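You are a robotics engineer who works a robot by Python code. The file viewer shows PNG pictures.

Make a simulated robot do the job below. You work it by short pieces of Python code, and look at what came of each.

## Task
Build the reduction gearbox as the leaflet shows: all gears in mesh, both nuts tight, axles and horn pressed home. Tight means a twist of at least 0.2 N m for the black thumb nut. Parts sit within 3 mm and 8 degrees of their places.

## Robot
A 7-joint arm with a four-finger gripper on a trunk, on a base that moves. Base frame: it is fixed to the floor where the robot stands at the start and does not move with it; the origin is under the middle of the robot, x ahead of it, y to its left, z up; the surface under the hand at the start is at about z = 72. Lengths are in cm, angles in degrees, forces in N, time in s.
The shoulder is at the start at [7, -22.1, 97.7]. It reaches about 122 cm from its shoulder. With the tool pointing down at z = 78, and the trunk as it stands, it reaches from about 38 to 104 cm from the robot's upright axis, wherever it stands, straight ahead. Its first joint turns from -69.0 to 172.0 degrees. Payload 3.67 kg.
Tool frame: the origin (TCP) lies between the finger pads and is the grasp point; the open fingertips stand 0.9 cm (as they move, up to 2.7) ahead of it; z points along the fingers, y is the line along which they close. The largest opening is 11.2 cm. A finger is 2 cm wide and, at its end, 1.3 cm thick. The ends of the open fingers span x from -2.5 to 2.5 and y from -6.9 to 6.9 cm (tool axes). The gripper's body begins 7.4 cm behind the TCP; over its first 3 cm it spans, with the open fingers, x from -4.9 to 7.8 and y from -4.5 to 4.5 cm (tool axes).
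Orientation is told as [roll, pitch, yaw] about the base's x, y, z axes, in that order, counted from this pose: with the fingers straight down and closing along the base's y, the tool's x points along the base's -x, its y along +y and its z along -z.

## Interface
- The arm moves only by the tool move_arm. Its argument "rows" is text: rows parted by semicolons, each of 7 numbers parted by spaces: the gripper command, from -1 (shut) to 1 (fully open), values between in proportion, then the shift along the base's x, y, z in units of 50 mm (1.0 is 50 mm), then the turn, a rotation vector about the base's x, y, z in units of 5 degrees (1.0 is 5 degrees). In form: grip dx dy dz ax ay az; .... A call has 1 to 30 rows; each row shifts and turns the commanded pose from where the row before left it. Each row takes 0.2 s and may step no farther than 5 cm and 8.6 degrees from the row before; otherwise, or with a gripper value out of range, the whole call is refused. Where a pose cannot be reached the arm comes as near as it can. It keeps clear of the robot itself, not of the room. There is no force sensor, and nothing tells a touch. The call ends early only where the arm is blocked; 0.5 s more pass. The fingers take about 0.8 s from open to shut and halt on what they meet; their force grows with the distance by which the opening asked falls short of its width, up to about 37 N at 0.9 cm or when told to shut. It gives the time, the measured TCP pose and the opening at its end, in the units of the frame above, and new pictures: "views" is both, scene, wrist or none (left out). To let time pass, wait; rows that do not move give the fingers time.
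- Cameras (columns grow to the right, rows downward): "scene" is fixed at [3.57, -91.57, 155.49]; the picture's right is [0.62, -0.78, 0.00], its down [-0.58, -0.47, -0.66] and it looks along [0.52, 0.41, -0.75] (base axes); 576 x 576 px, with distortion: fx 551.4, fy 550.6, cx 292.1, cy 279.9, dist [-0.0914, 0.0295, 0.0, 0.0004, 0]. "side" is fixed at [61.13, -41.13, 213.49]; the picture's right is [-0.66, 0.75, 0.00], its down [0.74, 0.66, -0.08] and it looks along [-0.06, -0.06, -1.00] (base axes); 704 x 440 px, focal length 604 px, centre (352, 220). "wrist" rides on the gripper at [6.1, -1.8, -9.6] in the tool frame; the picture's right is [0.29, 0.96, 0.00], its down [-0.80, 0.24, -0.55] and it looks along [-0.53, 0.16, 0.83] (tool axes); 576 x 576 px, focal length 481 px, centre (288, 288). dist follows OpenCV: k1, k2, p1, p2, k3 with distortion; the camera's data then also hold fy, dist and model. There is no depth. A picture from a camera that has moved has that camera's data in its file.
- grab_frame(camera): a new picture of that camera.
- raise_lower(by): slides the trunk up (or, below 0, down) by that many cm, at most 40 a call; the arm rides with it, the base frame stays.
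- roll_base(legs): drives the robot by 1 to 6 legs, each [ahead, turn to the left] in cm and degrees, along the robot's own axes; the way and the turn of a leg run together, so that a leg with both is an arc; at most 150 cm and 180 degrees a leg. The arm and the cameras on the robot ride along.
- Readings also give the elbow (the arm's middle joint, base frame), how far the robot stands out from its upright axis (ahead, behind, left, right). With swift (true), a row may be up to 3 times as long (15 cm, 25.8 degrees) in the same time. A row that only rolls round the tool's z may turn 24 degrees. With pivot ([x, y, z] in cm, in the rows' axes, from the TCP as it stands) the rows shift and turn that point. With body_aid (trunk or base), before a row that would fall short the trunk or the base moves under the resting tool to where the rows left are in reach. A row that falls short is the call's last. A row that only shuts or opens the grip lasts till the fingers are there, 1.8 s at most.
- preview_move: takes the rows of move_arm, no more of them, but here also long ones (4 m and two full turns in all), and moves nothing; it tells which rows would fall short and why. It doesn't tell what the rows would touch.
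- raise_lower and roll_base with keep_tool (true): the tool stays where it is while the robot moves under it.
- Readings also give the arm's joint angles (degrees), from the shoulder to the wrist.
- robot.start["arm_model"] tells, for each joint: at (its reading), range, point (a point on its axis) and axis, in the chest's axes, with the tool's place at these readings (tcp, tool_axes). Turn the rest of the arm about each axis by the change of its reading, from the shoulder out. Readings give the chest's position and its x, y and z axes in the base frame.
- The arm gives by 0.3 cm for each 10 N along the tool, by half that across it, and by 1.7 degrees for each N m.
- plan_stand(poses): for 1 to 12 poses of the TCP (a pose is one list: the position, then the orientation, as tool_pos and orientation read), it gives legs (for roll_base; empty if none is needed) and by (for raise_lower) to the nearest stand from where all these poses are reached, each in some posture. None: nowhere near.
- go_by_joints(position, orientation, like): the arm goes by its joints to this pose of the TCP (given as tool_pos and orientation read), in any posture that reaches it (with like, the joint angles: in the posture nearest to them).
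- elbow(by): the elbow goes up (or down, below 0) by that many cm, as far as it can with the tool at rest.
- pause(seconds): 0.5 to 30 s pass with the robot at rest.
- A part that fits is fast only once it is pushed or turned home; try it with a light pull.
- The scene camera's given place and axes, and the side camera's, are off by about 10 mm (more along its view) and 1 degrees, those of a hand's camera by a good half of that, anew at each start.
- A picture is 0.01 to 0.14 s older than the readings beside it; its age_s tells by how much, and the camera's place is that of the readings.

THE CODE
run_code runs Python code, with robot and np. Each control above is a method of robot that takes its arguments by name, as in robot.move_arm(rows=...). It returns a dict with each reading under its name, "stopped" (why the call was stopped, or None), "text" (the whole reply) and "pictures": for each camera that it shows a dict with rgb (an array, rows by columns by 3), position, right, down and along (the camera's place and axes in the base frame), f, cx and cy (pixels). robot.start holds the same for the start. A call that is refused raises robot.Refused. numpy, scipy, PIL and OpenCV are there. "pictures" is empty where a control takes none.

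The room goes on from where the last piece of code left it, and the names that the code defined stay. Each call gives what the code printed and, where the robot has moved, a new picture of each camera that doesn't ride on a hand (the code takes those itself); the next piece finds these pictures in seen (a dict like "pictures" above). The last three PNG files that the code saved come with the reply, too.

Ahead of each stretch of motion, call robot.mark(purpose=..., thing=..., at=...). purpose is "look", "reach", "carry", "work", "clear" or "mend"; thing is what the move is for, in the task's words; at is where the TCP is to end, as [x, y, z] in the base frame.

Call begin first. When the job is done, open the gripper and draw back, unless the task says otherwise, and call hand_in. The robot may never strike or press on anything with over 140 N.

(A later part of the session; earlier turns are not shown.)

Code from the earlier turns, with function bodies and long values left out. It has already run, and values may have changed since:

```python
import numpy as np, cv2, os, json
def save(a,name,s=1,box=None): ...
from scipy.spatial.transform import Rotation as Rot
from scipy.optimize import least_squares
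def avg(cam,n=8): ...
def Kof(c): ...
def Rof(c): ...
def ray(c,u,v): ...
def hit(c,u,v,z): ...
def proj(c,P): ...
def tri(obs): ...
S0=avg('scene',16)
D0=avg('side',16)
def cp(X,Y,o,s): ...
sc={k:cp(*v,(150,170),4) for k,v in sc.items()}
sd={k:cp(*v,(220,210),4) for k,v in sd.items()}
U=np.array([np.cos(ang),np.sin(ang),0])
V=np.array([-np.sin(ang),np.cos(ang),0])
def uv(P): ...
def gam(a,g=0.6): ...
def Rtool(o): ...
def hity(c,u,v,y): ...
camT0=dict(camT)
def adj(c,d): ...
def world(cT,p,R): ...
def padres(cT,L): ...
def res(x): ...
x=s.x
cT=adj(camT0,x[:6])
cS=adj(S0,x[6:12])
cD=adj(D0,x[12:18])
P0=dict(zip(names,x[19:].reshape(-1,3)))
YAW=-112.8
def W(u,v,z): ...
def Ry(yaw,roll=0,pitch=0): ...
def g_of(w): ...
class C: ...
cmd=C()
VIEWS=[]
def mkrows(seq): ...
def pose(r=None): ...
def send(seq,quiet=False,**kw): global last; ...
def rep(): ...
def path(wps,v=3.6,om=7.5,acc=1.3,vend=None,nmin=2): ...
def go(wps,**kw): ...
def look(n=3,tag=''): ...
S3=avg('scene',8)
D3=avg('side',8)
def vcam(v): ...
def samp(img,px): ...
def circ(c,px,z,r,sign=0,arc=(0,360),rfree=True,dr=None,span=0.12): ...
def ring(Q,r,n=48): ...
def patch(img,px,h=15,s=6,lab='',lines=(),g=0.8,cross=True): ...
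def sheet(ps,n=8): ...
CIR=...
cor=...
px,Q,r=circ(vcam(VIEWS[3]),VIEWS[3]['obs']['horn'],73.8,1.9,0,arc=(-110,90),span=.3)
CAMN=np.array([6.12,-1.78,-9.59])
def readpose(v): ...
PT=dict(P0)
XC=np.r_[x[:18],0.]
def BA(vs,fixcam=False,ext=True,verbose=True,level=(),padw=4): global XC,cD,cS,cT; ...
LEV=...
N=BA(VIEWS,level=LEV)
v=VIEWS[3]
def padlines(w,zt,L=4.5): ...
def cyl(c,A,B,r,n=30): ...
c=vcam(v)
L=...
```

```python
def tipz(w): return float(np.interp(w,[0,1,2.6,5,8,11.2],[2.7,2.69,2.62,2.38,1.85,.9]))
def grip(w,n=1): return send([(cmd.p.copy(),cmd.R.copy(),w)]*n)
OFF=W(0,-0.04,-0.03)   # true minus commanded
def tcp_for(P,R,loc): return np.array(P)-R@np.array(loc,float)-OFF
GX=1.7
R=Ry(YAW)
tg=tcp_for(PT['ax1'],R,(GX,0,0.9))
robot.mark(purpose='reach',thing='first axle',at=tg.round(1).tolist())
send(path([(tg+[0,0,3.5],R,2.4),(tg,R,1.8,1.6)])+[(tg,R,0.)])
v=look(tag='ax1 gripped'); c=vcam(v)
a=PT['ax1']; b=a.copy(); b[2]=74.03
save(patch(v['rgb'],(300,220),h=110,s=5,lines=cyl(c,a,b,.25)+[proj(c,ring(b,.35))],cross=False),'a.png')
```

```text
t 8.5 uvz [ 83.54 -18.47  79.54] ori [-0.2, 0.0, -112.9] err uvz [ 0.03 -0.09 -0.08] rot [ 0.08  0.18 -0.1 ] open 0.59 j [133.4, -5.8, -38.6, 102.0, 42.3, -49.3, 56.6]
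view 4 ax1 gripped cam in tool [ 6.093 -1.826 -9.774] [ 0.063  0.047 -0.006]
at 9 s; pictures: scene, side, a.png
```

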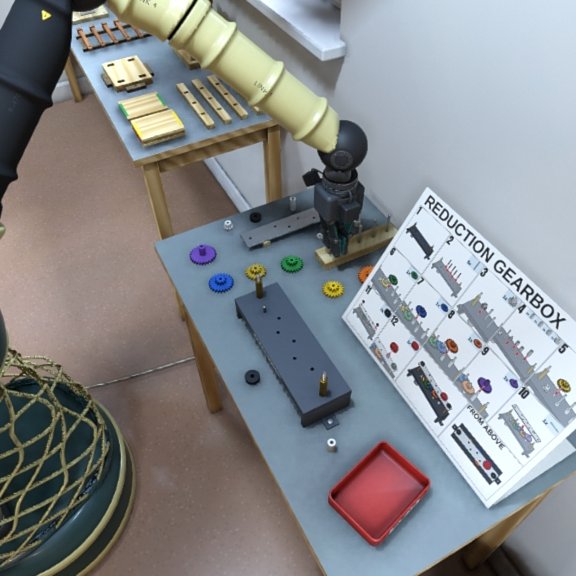

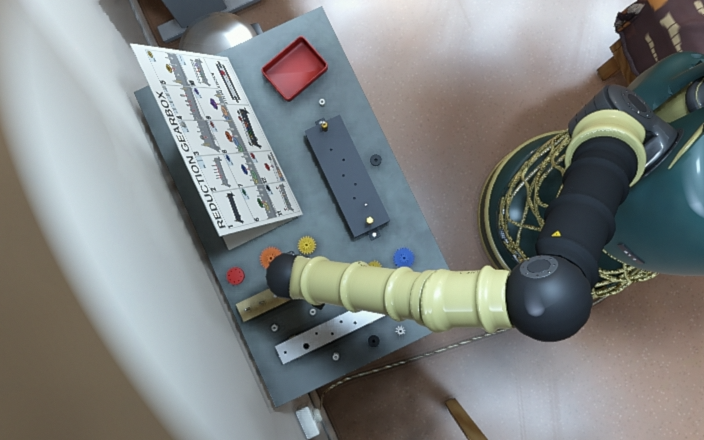

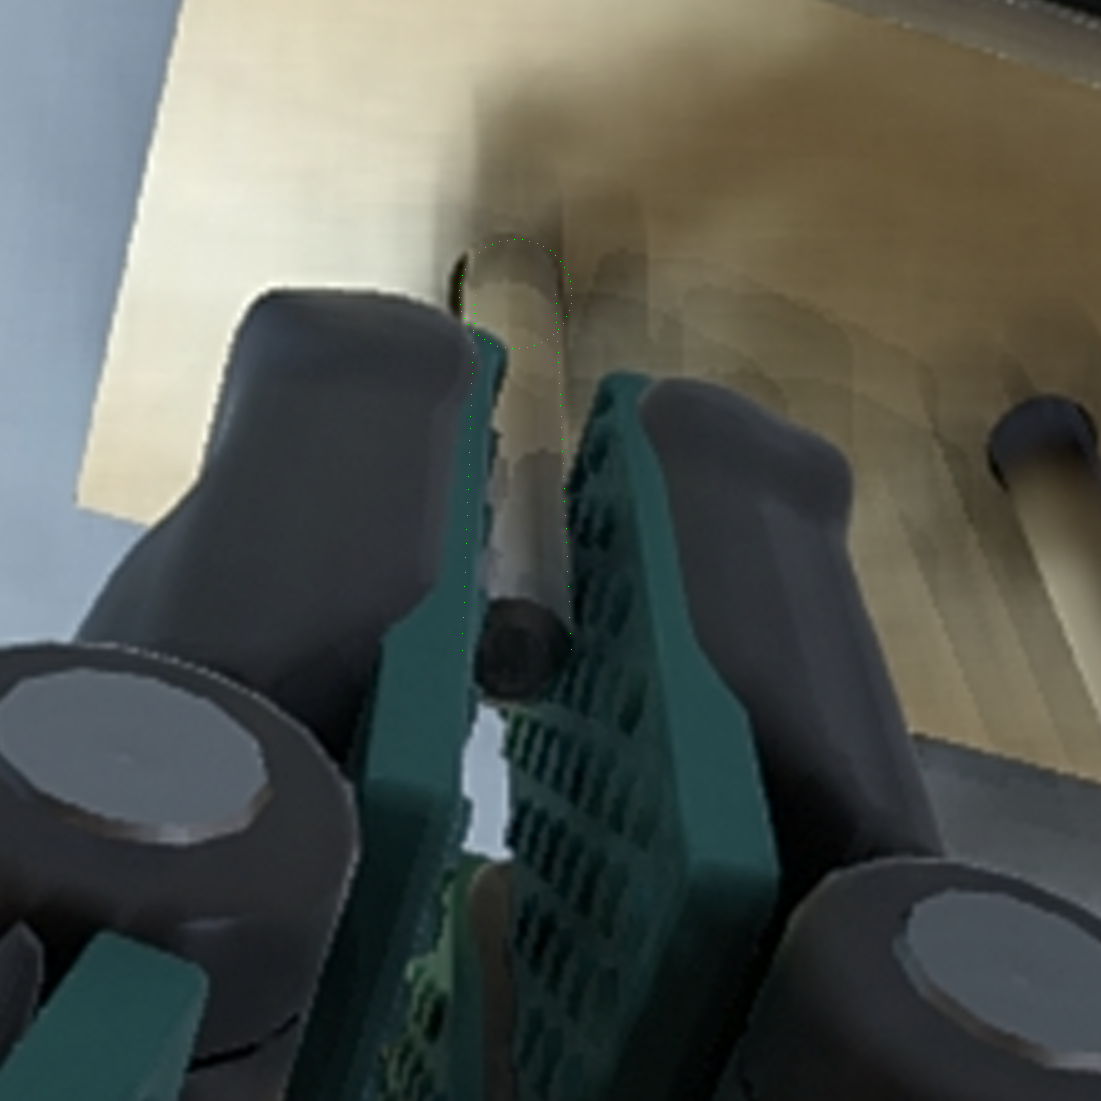

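```python
AXL=5.2  # first guess of the axle's lower tip along tool z
p0=cmd.p.copy()
fin=tcp_for(PT['h1'],R,(GX,0,7.1))
robot.mark(purpose='carry',thing='first axle',at=(fin-[0,0,1]).round(1).tolist())
go([(p0+[0,0,3],R,0.,2.0),(W(79,-19.5,88),R,0.),(W(70.5,-24.5,89.5),R,0.)])
v=look(tag='carry1'); save(gam(v,.8),'a.png',1.5)
go([(fin+[0,0,1.5],R,0.)])
v=look(tag='hover h1'); save(gam(v,.8),'b.png',1.5)
```

```text
t 11.4 uvz [ 70.4  -24.61  89.58] ori [-0.2, 0.0, -112.9] err uvz [-0.1  -0.11  0.08] rot [ 0.08  0.18 -0.1 ] open 0.59 j [148.6, -9.0, -44.3, 118.4, 37.1, -49.9, 49.5]
view 5 carry1 cam in tool [ 6.22  -1.858 -9.604] [0.004 0.07  0.102]
t 12.9 uvz [ 65.3  -30.5   85.59] ori [-0.1, 0.1, -112.9] err uvz [-0.06  0.05 -0.04] rot [ 0.13  0.05 -0.1 ] open 0.59 j [150.1, -3.4, -47.1, 124.8, 36.7, -42.3, 41.8]
view 6 hover h1 cam in tool [ 6.086 -1.994 -9.696] [0.117 0.217 0.049]
at 13 s; pictures: scene, side, a.png, b.png
```

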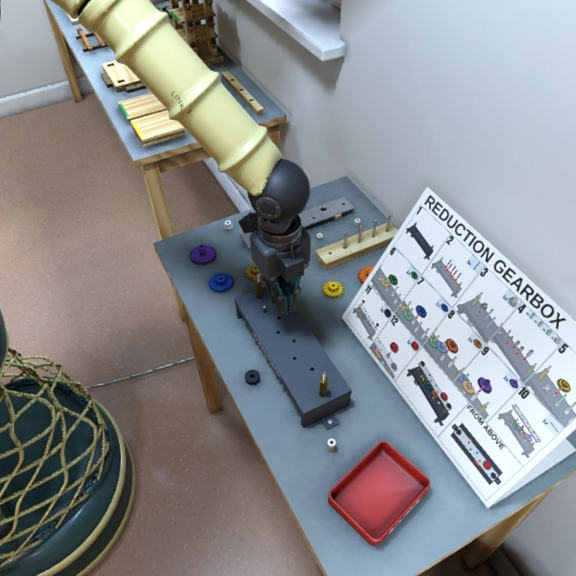

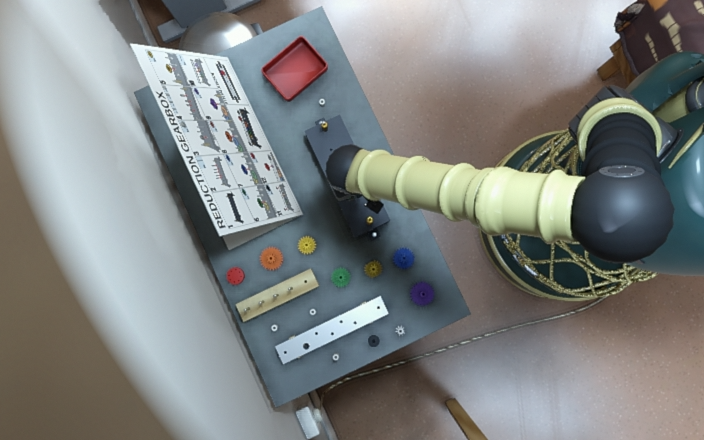

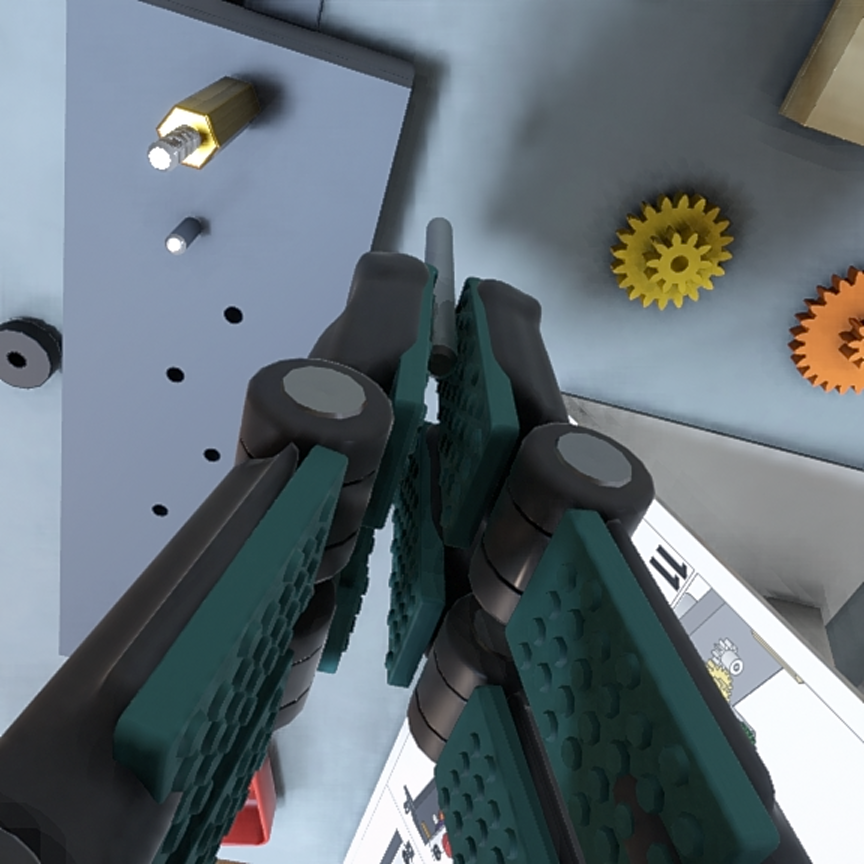

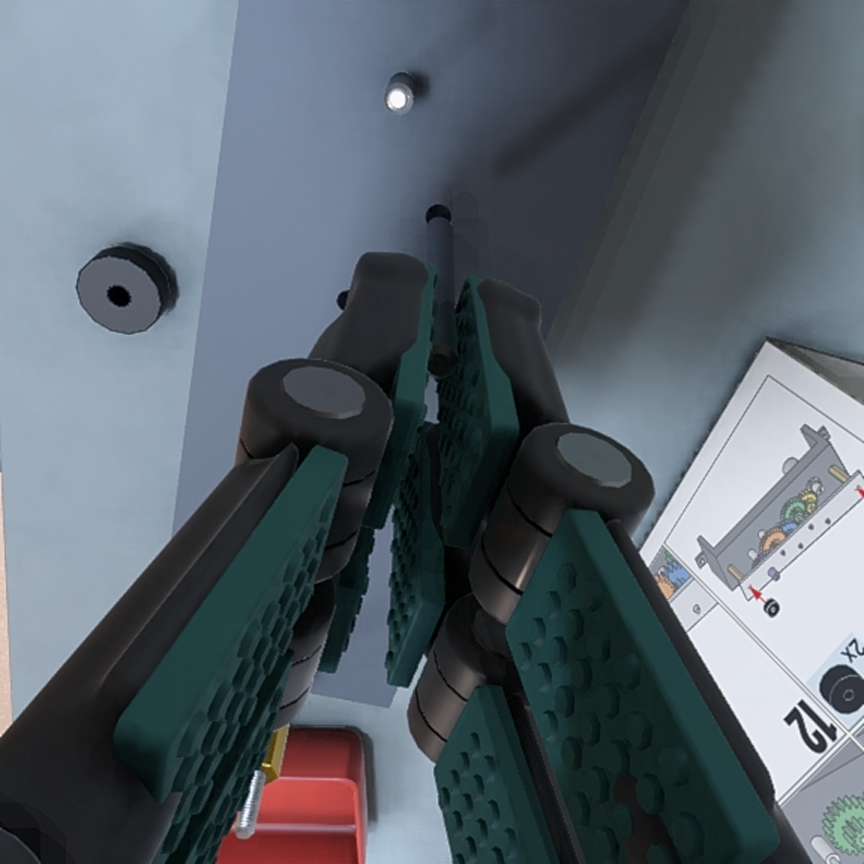

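```python
CIR.update({k:(77.0,.27,1) for k in['h1','h2','h3','h4','h5']}); CIR['nutB']=(73.25,1.4,0); CIR['motor']=(78.5,.17,-1); CIR['studA']=(83.1,.2,-1)
def addobs(i,d,s=1.5,arcs={}):
    v=VIEWS[i]; c=vcam(v); ps=[]
    for k,p in d.items():
        px=cp(*p,(0,0),s) if p is not None else tuple(proj(c,PT[k])[0]); L=[]; h=14
        if k in CIR:
            px,Q,r=circ(c,px,*CIR[k],arc=arcs.get(k,(0,360)),rfree=k not in arcs); L=[proj(c,ring(Q,r))]; print(i,k,uv(Q),round(r,3))
            if r>.5: h=42
        v['obs'][k]=px
        ps.append(cv2.resize(patch(v['rgb'],px,h=h,s=84//h,lab=f'{i} {k}',lines=L),(169,169)))
    return ps
ps=addobs(5,dict(h1=(233,314),h2=(175,374),h3=(211,454),h4=(160,510),motor=(175,245),studA=(160,158),yel2=(680,263),bc2=(412,87),bc4=(59,655),blk2=(779,115)))
ps+=addobs(6,dict(motor=(397,99),nutB=(119,294),bc3=(390,707)))
save(sheet(ps),'a.png')
ims=[]
for i in(5,6):
    v=VIEWS[i]; L=cyl(cT,(GX,0,.9),(GX,0,7.1),.25)+[proj(cT,np.array([GX,0,z])+r_*np.c_[np.cos(np.linspace(0,6.28,40)),np.sin(np.linspace(0,6.28,40)),np.zeros(40)]) for z,r_ in((7.1,.17),(7.0,.25),(.9,.17))]
    if i==6: L.append(proj(vcam(v),ring(PT['h1'],.27)))
    ims.append(patch(v['rgb'],(294,195),h=65,s=9,lines=L,cross=False,g=.5)[:,300:-300])
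save(np.hstack(ims),'b.png')
```

```text
5 h1 [ 65.41 -29.04  77.  ] 0.296
5 h2 [ 63.8 -31.8  77. ] 0.29
5 h3 [ 65.38 -34.82  77.  ] 0.291
5 h4 [ 63.75 -38.02  77.  ] 0.29
5 motor [ 63.76 -26.56  78.5 ] 0.195
5 studA [ 64.54 -22.8   83.1 ] 0.213
5 yel2 [ 79.77 -24.31  73.8 ] 0.305
6 motor [ 63.74 -26.56  78.5 ] 0.181
6 nutB [ 56.72 -35.41  73.25] 1.302
at 13 s; pictures: a.png, b.png
```

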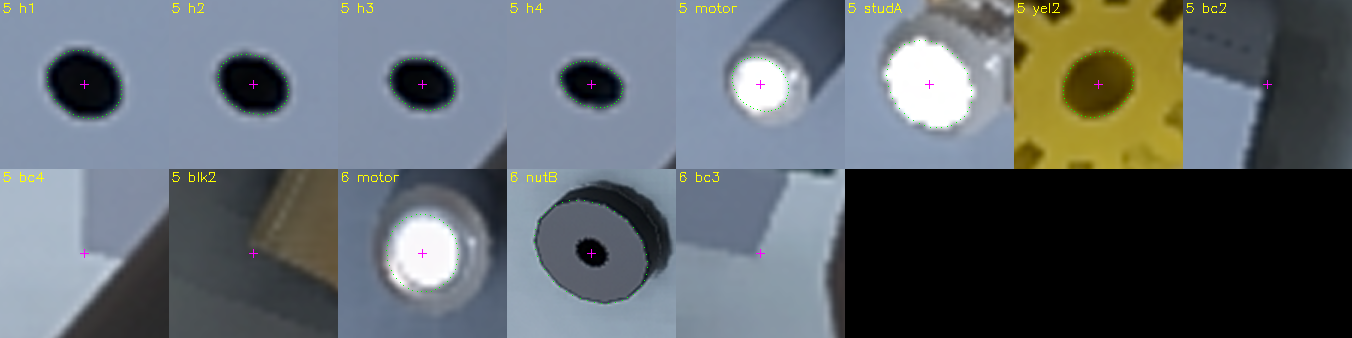

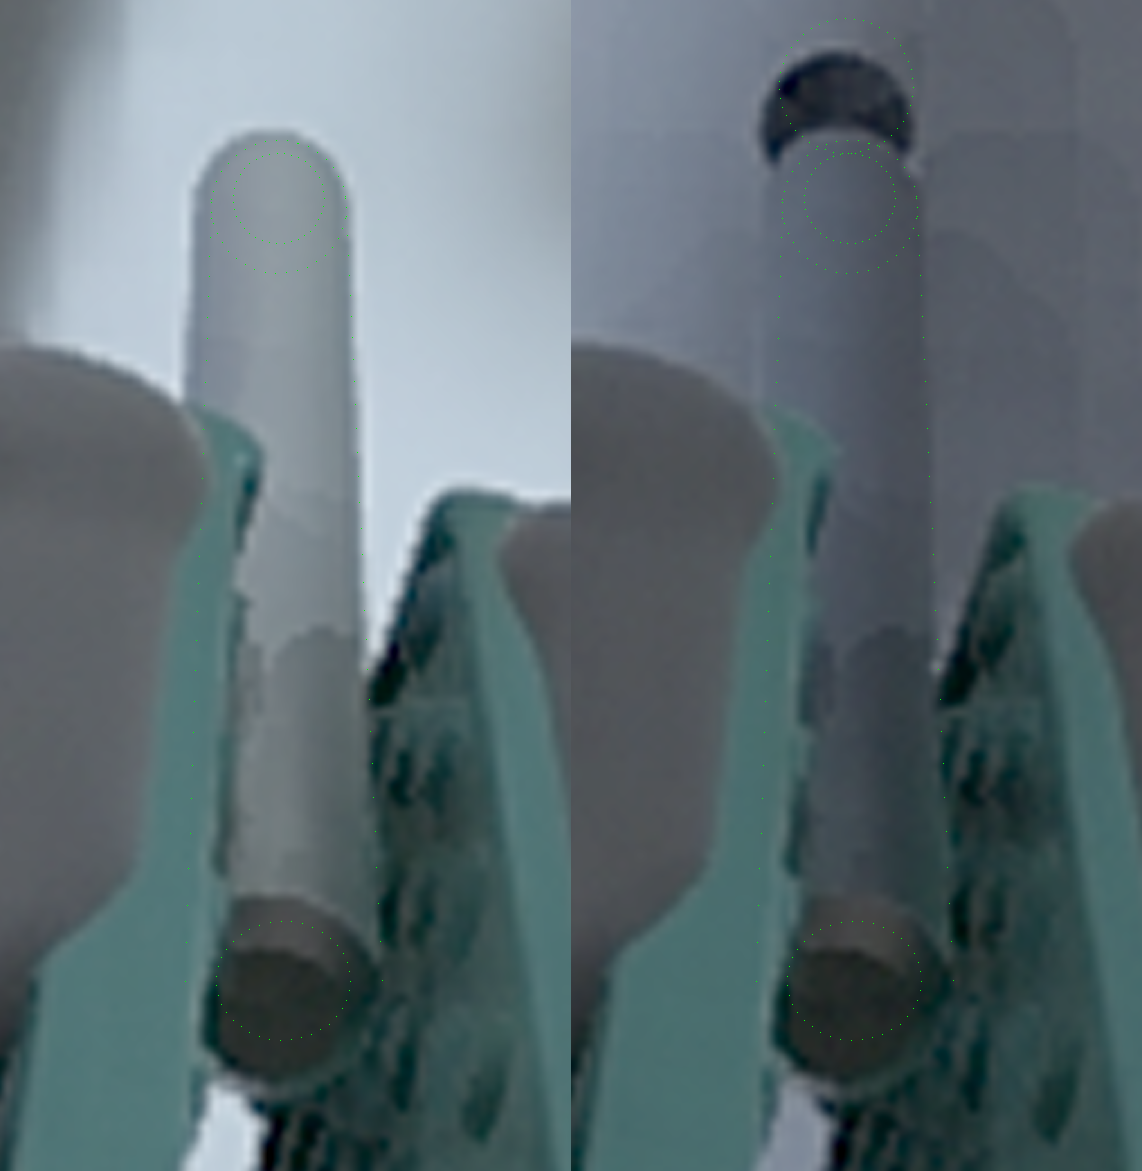

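```python
def fix(i,**d):
    for k,t in d.items(): VIEWS[i]['obs'][k]=tuple(np.array(VIEWS[i]['obs'][k])+np.array(t)/6)
fix(5,bc2=(-6,3),bc4=(-3,-2),blk2=(-2,-3)); fix(6,bc3=(-2,1))
CIR.update({k:(77.0,.29,1) for k in['h1','h2','h3','h4','h5']})
ps=addobs(6,dict(h1=(438,215)),arcs=dict(h1=(-10,190)))
VIEWS[4]['obs']={}
N=BA([VIEWS[i] for i in(0,1,2,3,5,6)],level=LEV)
for k in ['h1','h2','h3','h4','h5','motor','studA','ax1','ax2','ax3','ax4','ax5','blk1','tc1','nutB']: print(k,uv(PT[k]))
Sx=avg('scene',16)
v=VIEWS[6]
def T2W(v,q): return v['pe']+np.array(q,float)@v['Re'].T
L=[proj(cS,T2W(v,[(GX,0,z) for z in(2.7,6.1,6.6,7.1,7.6)])),proj(cS,PT['h1'])]
save(patch(Sx['rgb'],proj(cS,PT['h1'])[0]-[0,8],h=22,s=20,lines=L,cross=False,g=.6),'a.png'); print(L)
save(ps[0],'b.png',2)
```

```text
6 h1 [ 65.37 -29.04  77.  ] 0.29
cam [ 0.601  0.323  0.68   0.563 -0.103  0.692] +- [0.044 0.044 0.043 0.086 0.082 0.147] f -0.001 off [-0.04  0.   -0.01  0.03 -0.01 -0.08] cost 139.5
start [-0.01 -0.01 -0.02] [ 0.03 -0.   -0.04] rms 0.17 []
down1 [-0.04  0.   -0.02] [ 0.02 -0.04 -0.02] rms 0.21 []
down2 [-0.01 -0.04 -0.05] [-0.04 -0.01 -0.13] rms 0.25 []
down3 [-0.04 -0.05 -0.04] [ 0.04 -0.01 -0.1 ] rms 0.13 []
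carry1 [-0.05 -0.    0.05] [ 0.07  0.   -0.14] rms 2.82 [('blk2', [12.3, 2.9])]
hover h1 [-0.07  0.   -0.  ] [ 0.09  0.02 -0.1 ] rms 0.07 []
h1 [ 65.28 -29.02  76.98]
h2 [ 63.67 -31.78  76.98]
h3 [ 65.25 -34.8   76.99]
h4 [ 63.61 -38.01  76.98]
h5 [ 65.19 -41.33  76.98]
motor [ 63.66 -26.52  78.53]
studA [ 64.51 -22.71  83.3 ]
ax1 [ 83.45 -16.75  78.55]
ax2 [ 87.06 -16.78  78.55]
ax3 [ 90.67 -16.81  78.54]
ax4 [ 94.23 -16.84  78.55]
ax5 [ 97.85 -16.86  78.55]
blk1 [ 81.15 -14.5   73.78]
tc1 [52.4   6.34 71.83]
nutB [ 56.56 -35.41  73.15]
[array([[277.27297147, 296.13589117],
       [277.79927479, 308.39837283],
       [277.87449495, 310.14785742],
       [277.94917313, 311.88397587],
       [278.02331476, 313.60687144]]), array([[278.62841152, 317.86251161]])]
at 13 s; pictures: a.png, b.png
```

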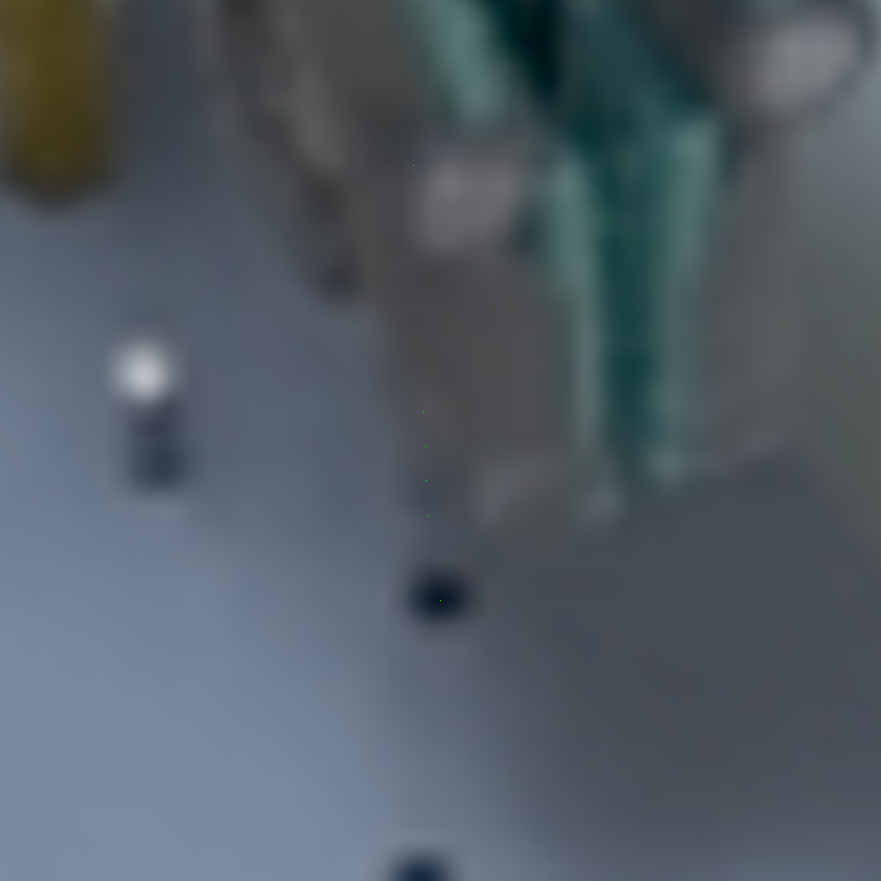

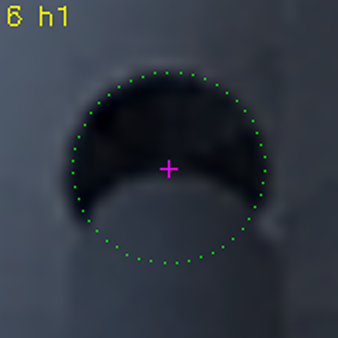

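```python
VIEWS[5]['obs'].pop('blk2')
CIR.update({k:(77.0,.305,1) for k in['h1','h2','h3','h4','h5']})
ps=addobs(6,dict(h1=(438,215)),arcs=dict(h1=(-10,190)))
N=BA([VIEWS[i] for i in(0,1,2,3,5,6)],level=LEV)
for k in ['h1','h2','h3','h4','h5','motor','studA','ax1','ax2','ax3','ax4','ax5','blk1','tc1','nutB']: print(k,uv(PT[k]))
def hitT(px,z): return hit(cT,*px,z)
def tcirc(img,px,z,r,**kw):
    """circle fit in the tool frame (angles: 0 = tool +x, toward the camera)"""
    global U,V
    c=dict(cT); c['rgb']=img; U0,V0=U,V; U,V=np.array([1.,0,0]),np.array([0,1.,0])
    try: o=circ(c,px,z,r,**kw); L=proj(c,ring(o[1],o[2]))
    finally: U,V=U0,V0
    return o+(L,)
px,Q,r,L=tcirc(VIEWS[5]['rgb'],(292.5,153),7.3,.29,arc=(-95,95),span=.05); print('tip',px,Q,r)
for z in(6.9,7.1,7.3,7.5): print(hitT(px,z).round(3))
print('top',hitT((293.1,242.0),.9))
v=VIEWS[6]; print('hole in tool',((PT['h1']-v['pe'])@v['Re']).round(3))
save(np.hstack([ps[0],patch(VIEWS[5]['rgb'],px,h=14,s=6,lines=[L])]),'b.png',2)
```

```text
6 h1 [ 65.27 -29.03  77.  ] 0.305
cam [ 0.607  0.283  0.692  0.507 -0.182  0.478] +- [0.043 0.044 0.043 0.084 0.081 0.141] f -0.0 off [-0.04 -0.   -0.01  0.04  0.   -0.08] cost 66.3
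start [-0.01 -0.01 -0.02] [ 0.02  0.01 -0.05] rms 0.15 []
down1 [-0.05  0.01 -0.02] [ 0.03 -0.04 -0.03] rms 0.17 []
down2 [-0.01 -0.04 -0.05] [-0.03 -0.03 -0.15] rms 0.1 []
down3 [-0.03 -0.07 -0.02] [ 0.03 -0.01 -0.08] rms 0.13 []
carry1 [-0.08  0.    0.02] [ 0.08  0.05 -0.1 ] rms 0.05 []
hover h1 [-0.07 -0.   -0.  ] [ 0.09  0.02 -0.1 ] rms 0.05 []
h1 [ 65.28 -29.04  77.01]
h2 [ 63.68 -31.8   77.01]
h3 [ 65.27 -34.81  77.01]
h4 [ 63.64 -38.03  77.01]
h5 [ 65.23 -41.35  77.01]
motor [ 63.65 -26.53  78.57]
studA [ 64.49 -22.73  83.34]
ax1 [ 83.45 -16.75  78.64]
ax2 [ 87.05 -16.77  78.65]
ax3 [ 90.64 -16.78  78.64]
ax4 [ 94.21 -16.8   78.65]
ax5 [ 97.82 -16.81  78.64]
blk1 [ 81.15 -14.52  73.96]
tc1 [52.35  6.26 71.89]
nutB [ 56.59 -35.45  73.17]
tip (np.float64(292.4037852169259), np.float64(153.27989348239976)) [ 1.59701168 -0.01813749  7.3       ] 0.2996650813128854
[ 1.722 -0.055  6.9  ]
[ 1.66  -0.037  7.1  ]
[ 1.597 -0.018  7.3  ]
[1.534 0.    7.5  ]
top [ 1.62776127 -0.00636865  0.9       ]
hole in tool [ 1.5   -0.009  8.615]
at 13 s; pictures: b.png
```

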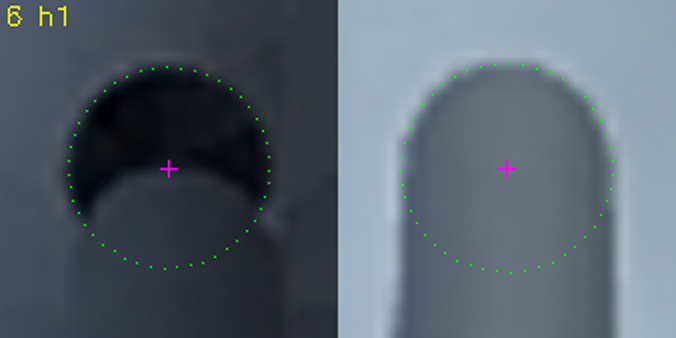

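```python
def pnp(v,obs=None,prior=True):
    """refine a view's pose from known points"""
    obs=obs or v['obs']; ks=[k for k in obs if k in PT]; X=np.array([PT[k] for k in ks]); o=np.array([obs[k] for k in ks])
    a=readpose(v); dp=(a[0]+a[2])/2-v['cp']; dr=np.degrees(Rot.from_matrix(a[1]@v['cR'].T).as_rotvec()+Rot.from_matrix(a[3]@v['cR'].T).as_rotvec())/2
    vp=lambda d:(v['cp']+d[:3],Rot.from_rotvec(np.radians(d[3:])).as_matrix()@v['cR'])
    def res(d):
        r=[((proj(world(cT,*vp(d)),X)-o)/.3).ravel(),(d-np.r_[dp,dr])/[.05,.05,.05,.08,.08,.08]]
        if prior: r.append((d-[-.04,0,-.01,.04,0,-.08])/.08)
        return np.concatenate(r)
    d=least_squares(res,np.r_[dp,dr],loss='soft_l1').x; v['pe'],v['Re']=vp(d)
    print('pose err uvz',uv(d[:3]),'rot',d[3:].round(2),'res',(proj(vcam(v),X)-o).round(1).tolist())
    return d
def autoobs(v,ks,span=.12):
    if 'pe' not in v:
        a=readpose(v); v['pe']=(a[0]+a[2])/2; v['Re']=v['cR']
    c=vcam(v); ps=[]
    for k in ks:
        px=proj(c,PT[k])[0]
        if not(8<px[0]<568 and 8<px[1]<568): continue
        px,Q,r=circ(c,px,PT[k][2],*CIR[k][1:],span=span); v['obs'][k]=px; h=42 if r>.5 else 14
        ps.append(cv2.resize(patch(v['rgb'],px,h=h,s=84//h,lab=k,lines=[proj(c,ring(Q,r))]),(169,169)))
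    return ps
CIR['nutB']=(73.2,1.3,0)
TIP=np.array([1.61,-.02,7.35])
v=VIEWS[6]; d=PT['h1']-T2W(v,TIP); print(uv(d))
p1=cmd.p+d
robot.mark(purpose='carry',thing='first axle',at=(p1-[0,0,1]).round(1).tolist())
go([(p1+[0,0,.5],R,0.,.6),(p1-[0,0,.35],R,0.,.3)])
v=look(tag='h1 in .35'); ps=autoobs(v,['motor','nutB']); pnp(v,prior=False)
L=[proj(vcam(v),ring(PT['h1'],.305)),proj(cT,[(1.628,-.006,.9)])]
save(np.hstack([patch(VIEWS[6]['rgb'],(294,195),h=65,s=7,cross=False,g=.5)[:,200:-200],patch(v['rgb'],(294,195),h=65,s=7,lines=L,cross=False,g=.5)[:,200:-200]]),'a.png'); save(sheet(ps),'b.png')
```

```text
[ 0.01 -0.11 -1.27]
t 14.4 uvz [ 65.48 -30.8   83.99] ori [-0.2, 0.3, -112.7] err uvz [ 0.11 -0.14 -0.02] rot [0.35 0.07 0.1 ] open 0.59 j [149.1, -2.1, -46.3, 125.0, 37.3, -40.6, 41.3]
view 7 h1 in .35 cam in tool [ 6.244 -1.942 -9.631] [ 0.245 -0.119  0.114]
pose err uvz [ 0.02 -0.07  0.01] rot [0.35 0.22 0.02] res [[0.1, -0.0], [-0.1, -0.0]]
at 14 s; pictures: scene, side, a.png, b.png
```

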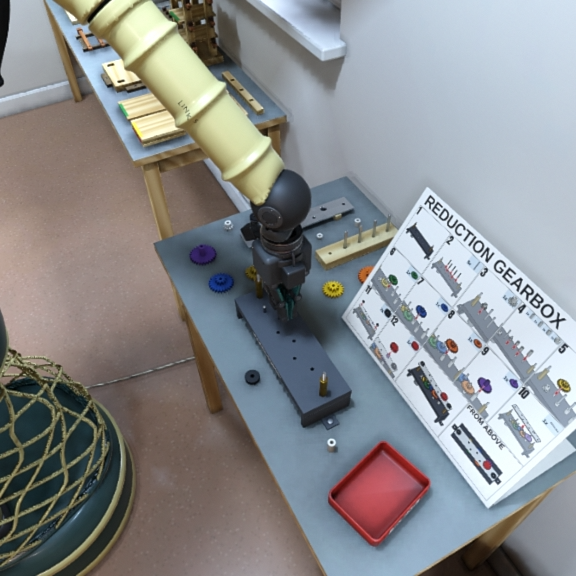

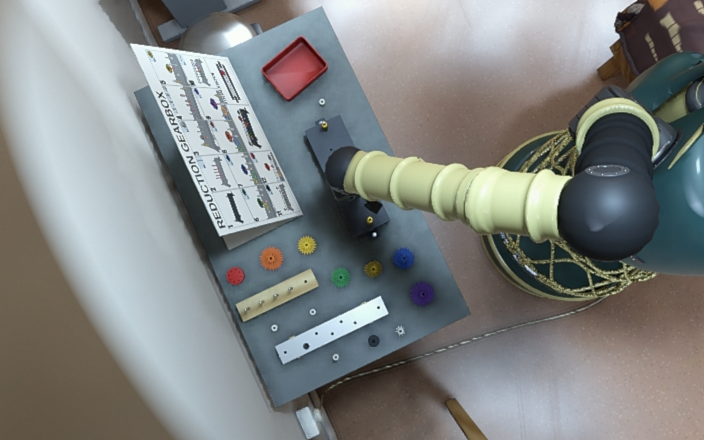

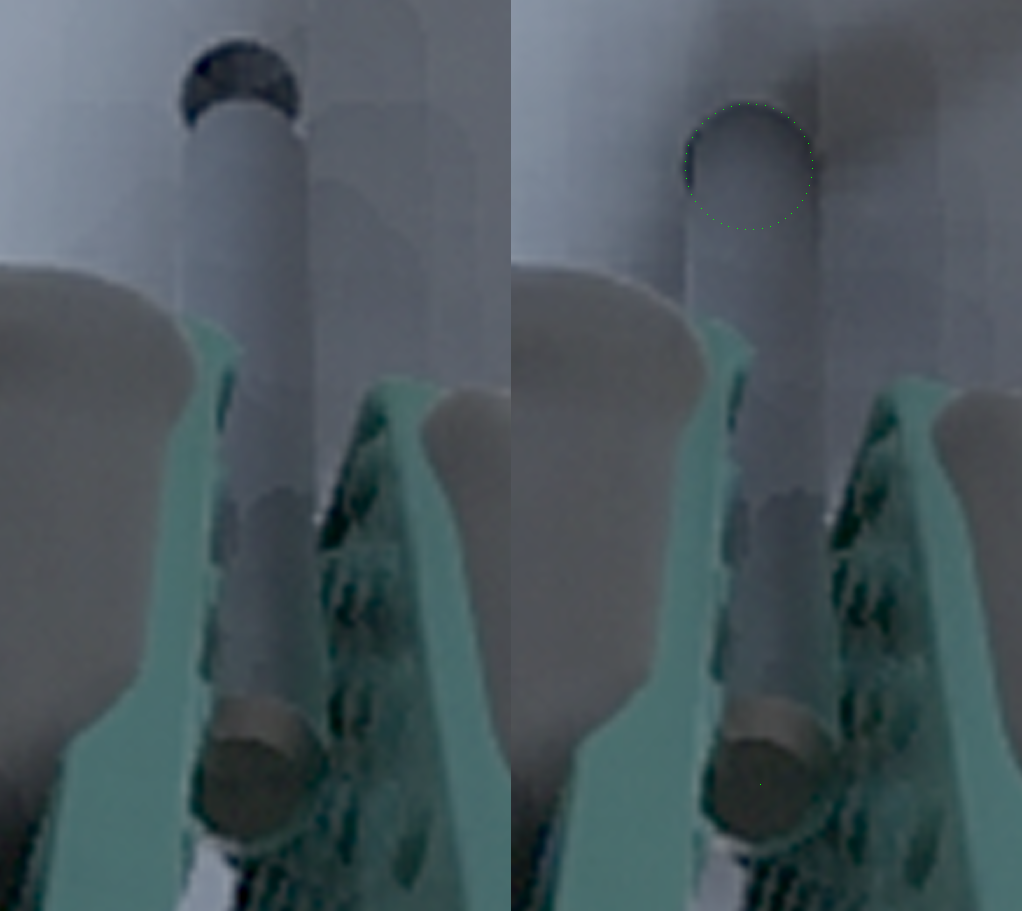

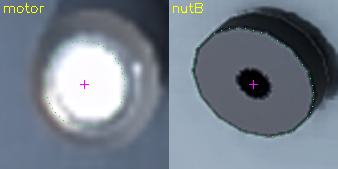

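```python
def chk(tag,hole,ks=('motor','nutB'),ref=None):
    v=look(tag=tag); ps=autoobs(v,ks); pnp(v,prior=False)
    L=[proj(vcam(v),ring(PT[hole],.305)),proj(cT,[(1.628,-.006,.9)])]
    print('TCP z',v['pe'][2].round(3),'hole in tool',((PT[hole]-v['pe'])@v['Re']).round(3))
    return patch(v['rgb'],(294,205),h=70,s=6,lines=L,cross=False,g=.5,lab=tag)[:,220:-220]
p2=cmd.p+W(-.035,.02,0)
go([(p2-[0,0,.6],R,0.,.3)])
im=[chk('h1 in .95','h1')]
save(np.hstack(im),'a.png')
```

```text
t 15.3 uvz [ 65.44 -30.69  83.55] ori [-0.1, 0.3, -112.9] err uvz [ 0.1  -0.05  0.14] rot [ 0.32 -0.02 -0.1 ] open 0.59 j [148.9, -1.6, -45.9, 125.2, 37.7, -39.6, 41.0]
view 8 h1 in .95 cam in tool [ 6.192 -1.743 -9.515] [ 0.208 -0.051 -0.016]
pose err uvz [ 0.01 -0.08  0.05] rot [ 0.32  0.04 -0.03] res [[-0.2, 0.0], [0.2, -0.0]]
TCP z 83.459 hole in tool [ 1.649 -0.047  6.455]
at 15 s; pictures: scene, side, a.png
```

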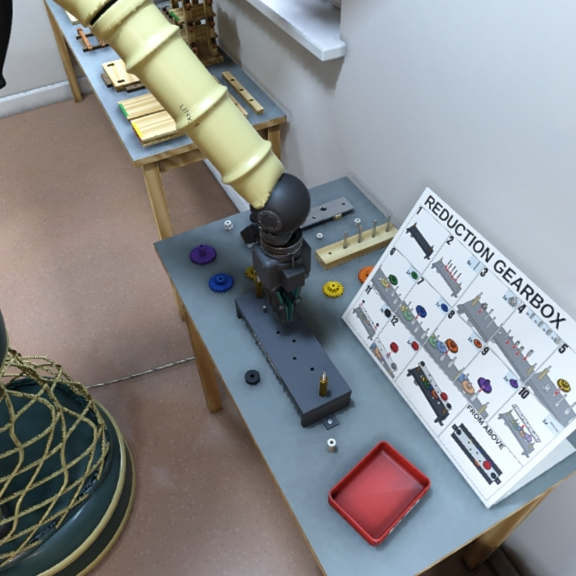

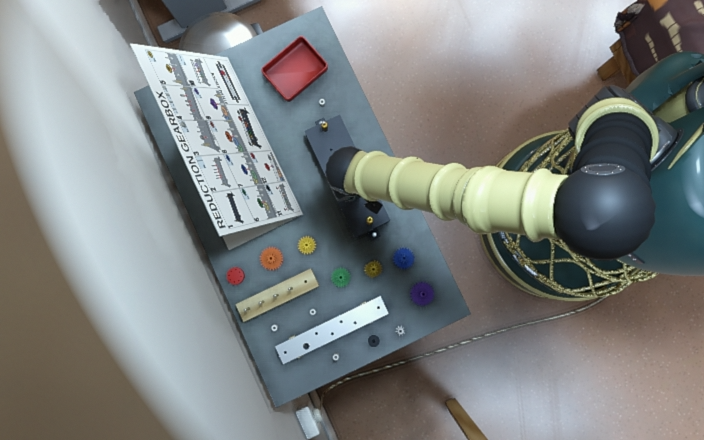

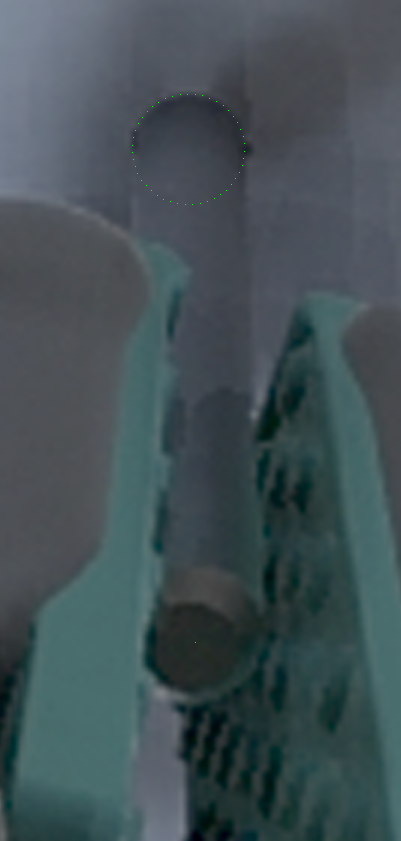

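```python
robot.mark(purpose='work',thing='first axle',at=(cmd.p-[0,0,1.2]).round(1).tolist())
go([(cmd.p-[0,0,.9],R,0.,.35)])
im.append(chk('h1 in 1.85','h1'))
save(np.hstack(im),'a.png')
```

```text
t 16.0 uvz [ 65.26 -30.68  83.22] ori [-0.1, 0.4, -112.7] err uvz [-0.08 -0.04  0.71] rot [ 0.41 -0.06  0.1 ] open 0.59 j [148.8, -1.1, -45.7, 125.2, 37.9, -39.2, 40.8]
view 9 h1 in 1.85 cam in tool [ 6.049 -1.782 -9.565] [0.035 0.035 0.115]
pose err uvz [ 0.   -0.07  0.66] rot [ 0.42 -0.09  0.06] res [[-0.0, 0.0], [0.1, -0.0]]
TCP z 83.175 hole in tool [ 1.621 -0.051  6.175]
at 16 s; pictures: scene, side, a.png
```

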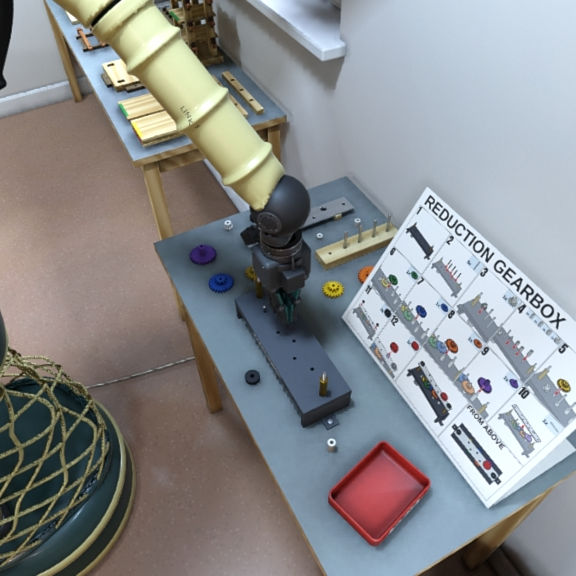

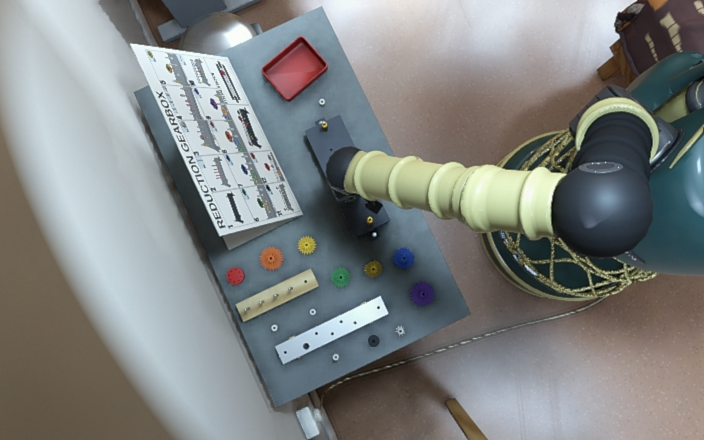

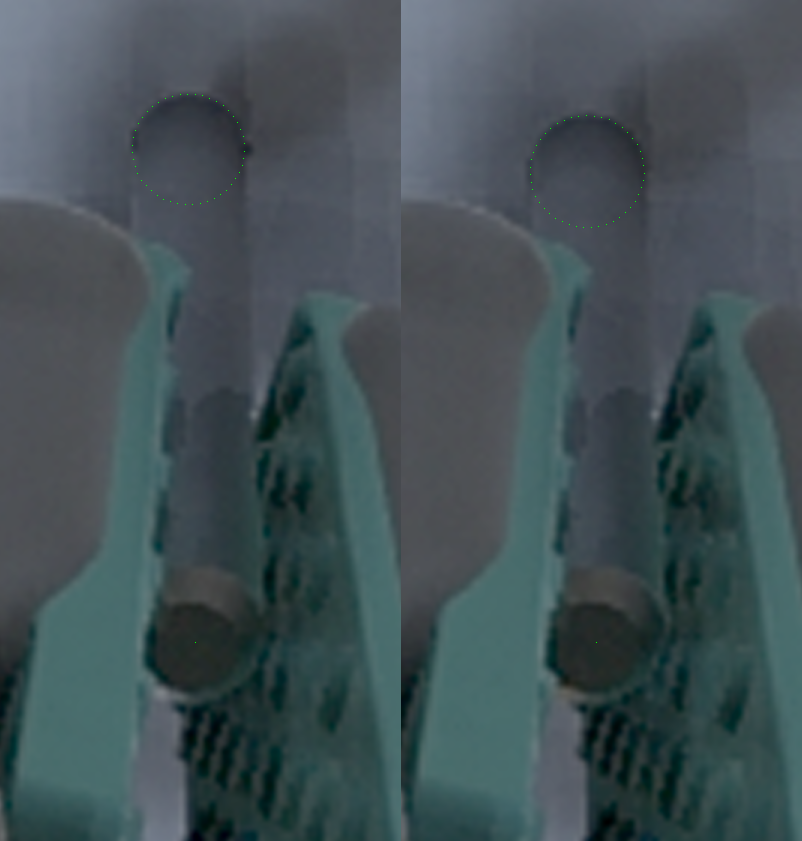

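```python
go([(cmd.p-[0,0,.5],R,0.,.3)])
im.append(chk('h1 in 2.35','h1'))
save(np.hstack(im),'a.png')
```

```text
t 16.8 uvz [ 65.31 -30.72  82.97] ori [0.1, 0.6, -112.7] err uvz [-0.03 -0.09  0.96] rot [ 0.51 -0.32  0.1 ] open 0.59 j [148.8, -0.7, -45.5, 125.3, 38.1, -38.7, 40.6]
view 10 h1 in 2.35 cam in tool [ 6.167 -1.806 -9.569] [ 0.11  -0.071  0.195]
pose err uvz [-0.02 -0.05  0.89] rot [ 0.51 -0.31  0.01] res [[-0.0, 0.0], [0.1, -0.1]]
TCP z 82.902 hole in tool [ 1.589 -0.045  5.906]
at 17 s; pictures: scene, side, a.png
```

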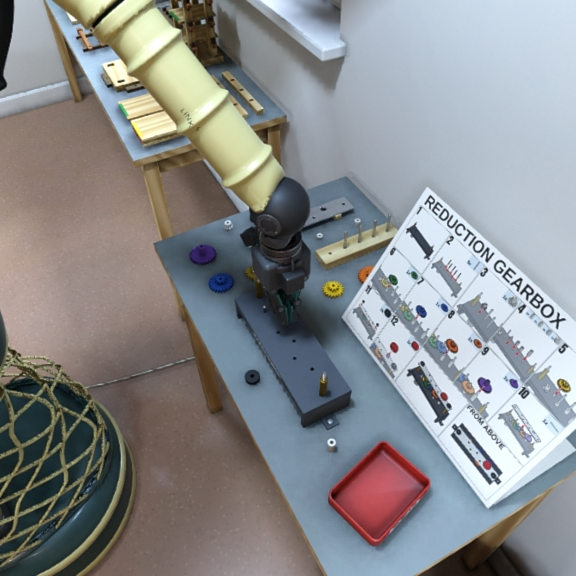

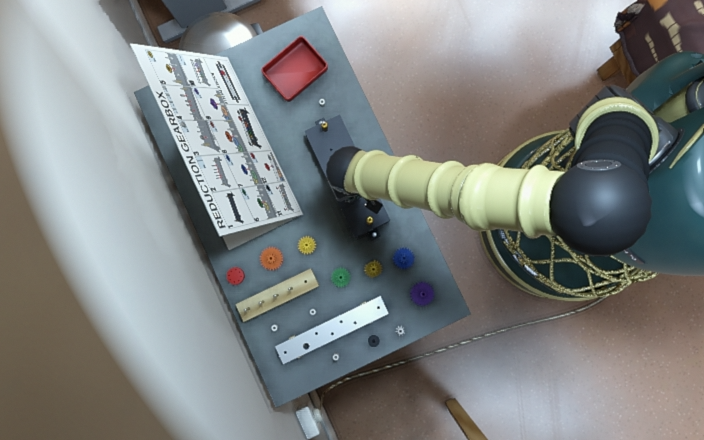

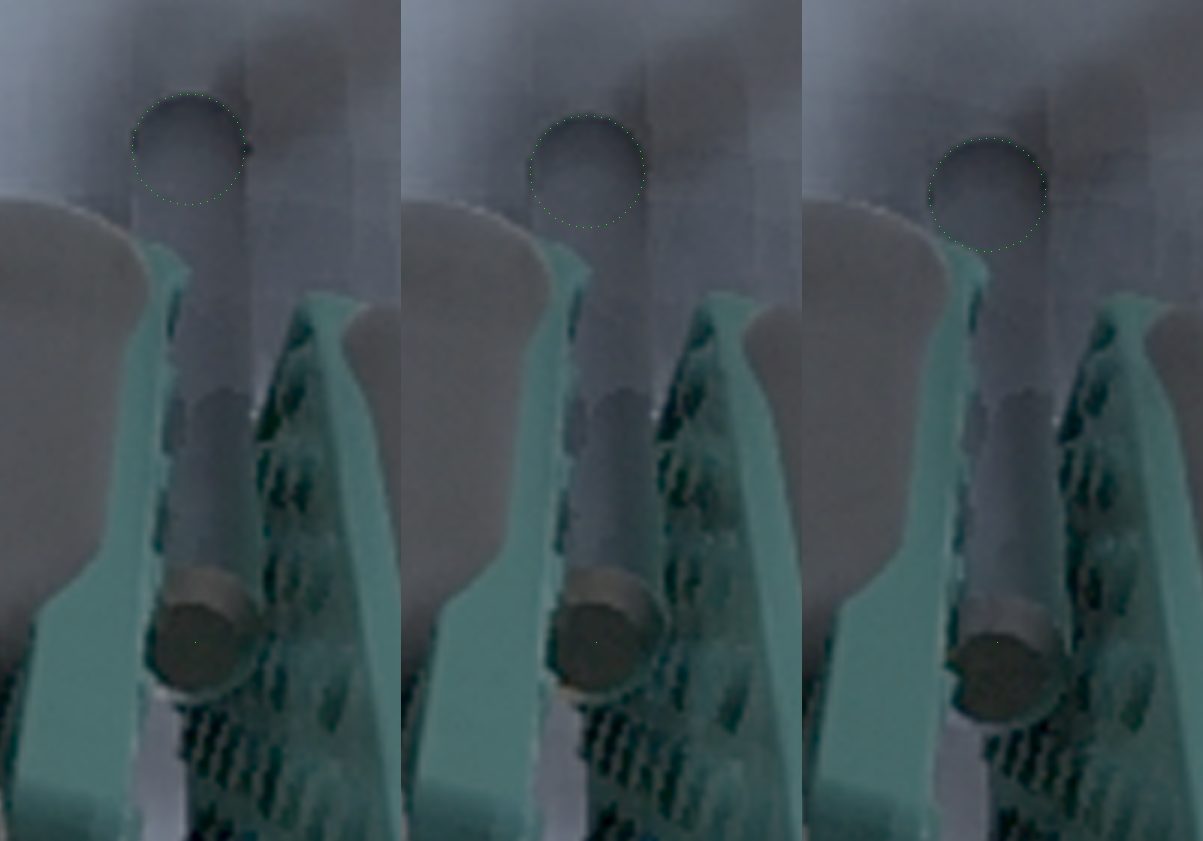

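```python
q=cmd.p.copy(); q[2]=82.9+.25
robot.mark(purpose='work',thing='first axle',at=q.round(1).tolist())
go([(q,R,0.,.5)])
im.append(chk('pull','h1'))
save(np.hstack(im[1:]),'a.png')
```

```text
t 17.5 uvz [ 65.34 -30.71  82.98] ori [-0.2, 0.3, -112.8] err uvz [ 0.   -0.07 -0.17] rot [0.35 0.07 0.  ] open 0.59 j [148.7, -1.3, -45.6, 125.4, 37.8, -39.0, 40.9]
view 11 pull cam in tool [ 6.305 -1.773 -9.631] [ 0.06  -0.091  0.124]
pose err uvz [-0.03 -0.06 -0.25] rot [0.31 0.05 0.03] res [[-0.2, 0.0], [0.3, -0.0]]
TCP z 82.897 hole in tool [ 1.631 -0.008  5.892]
at 18 s; pictures: scene, side, a.png
```

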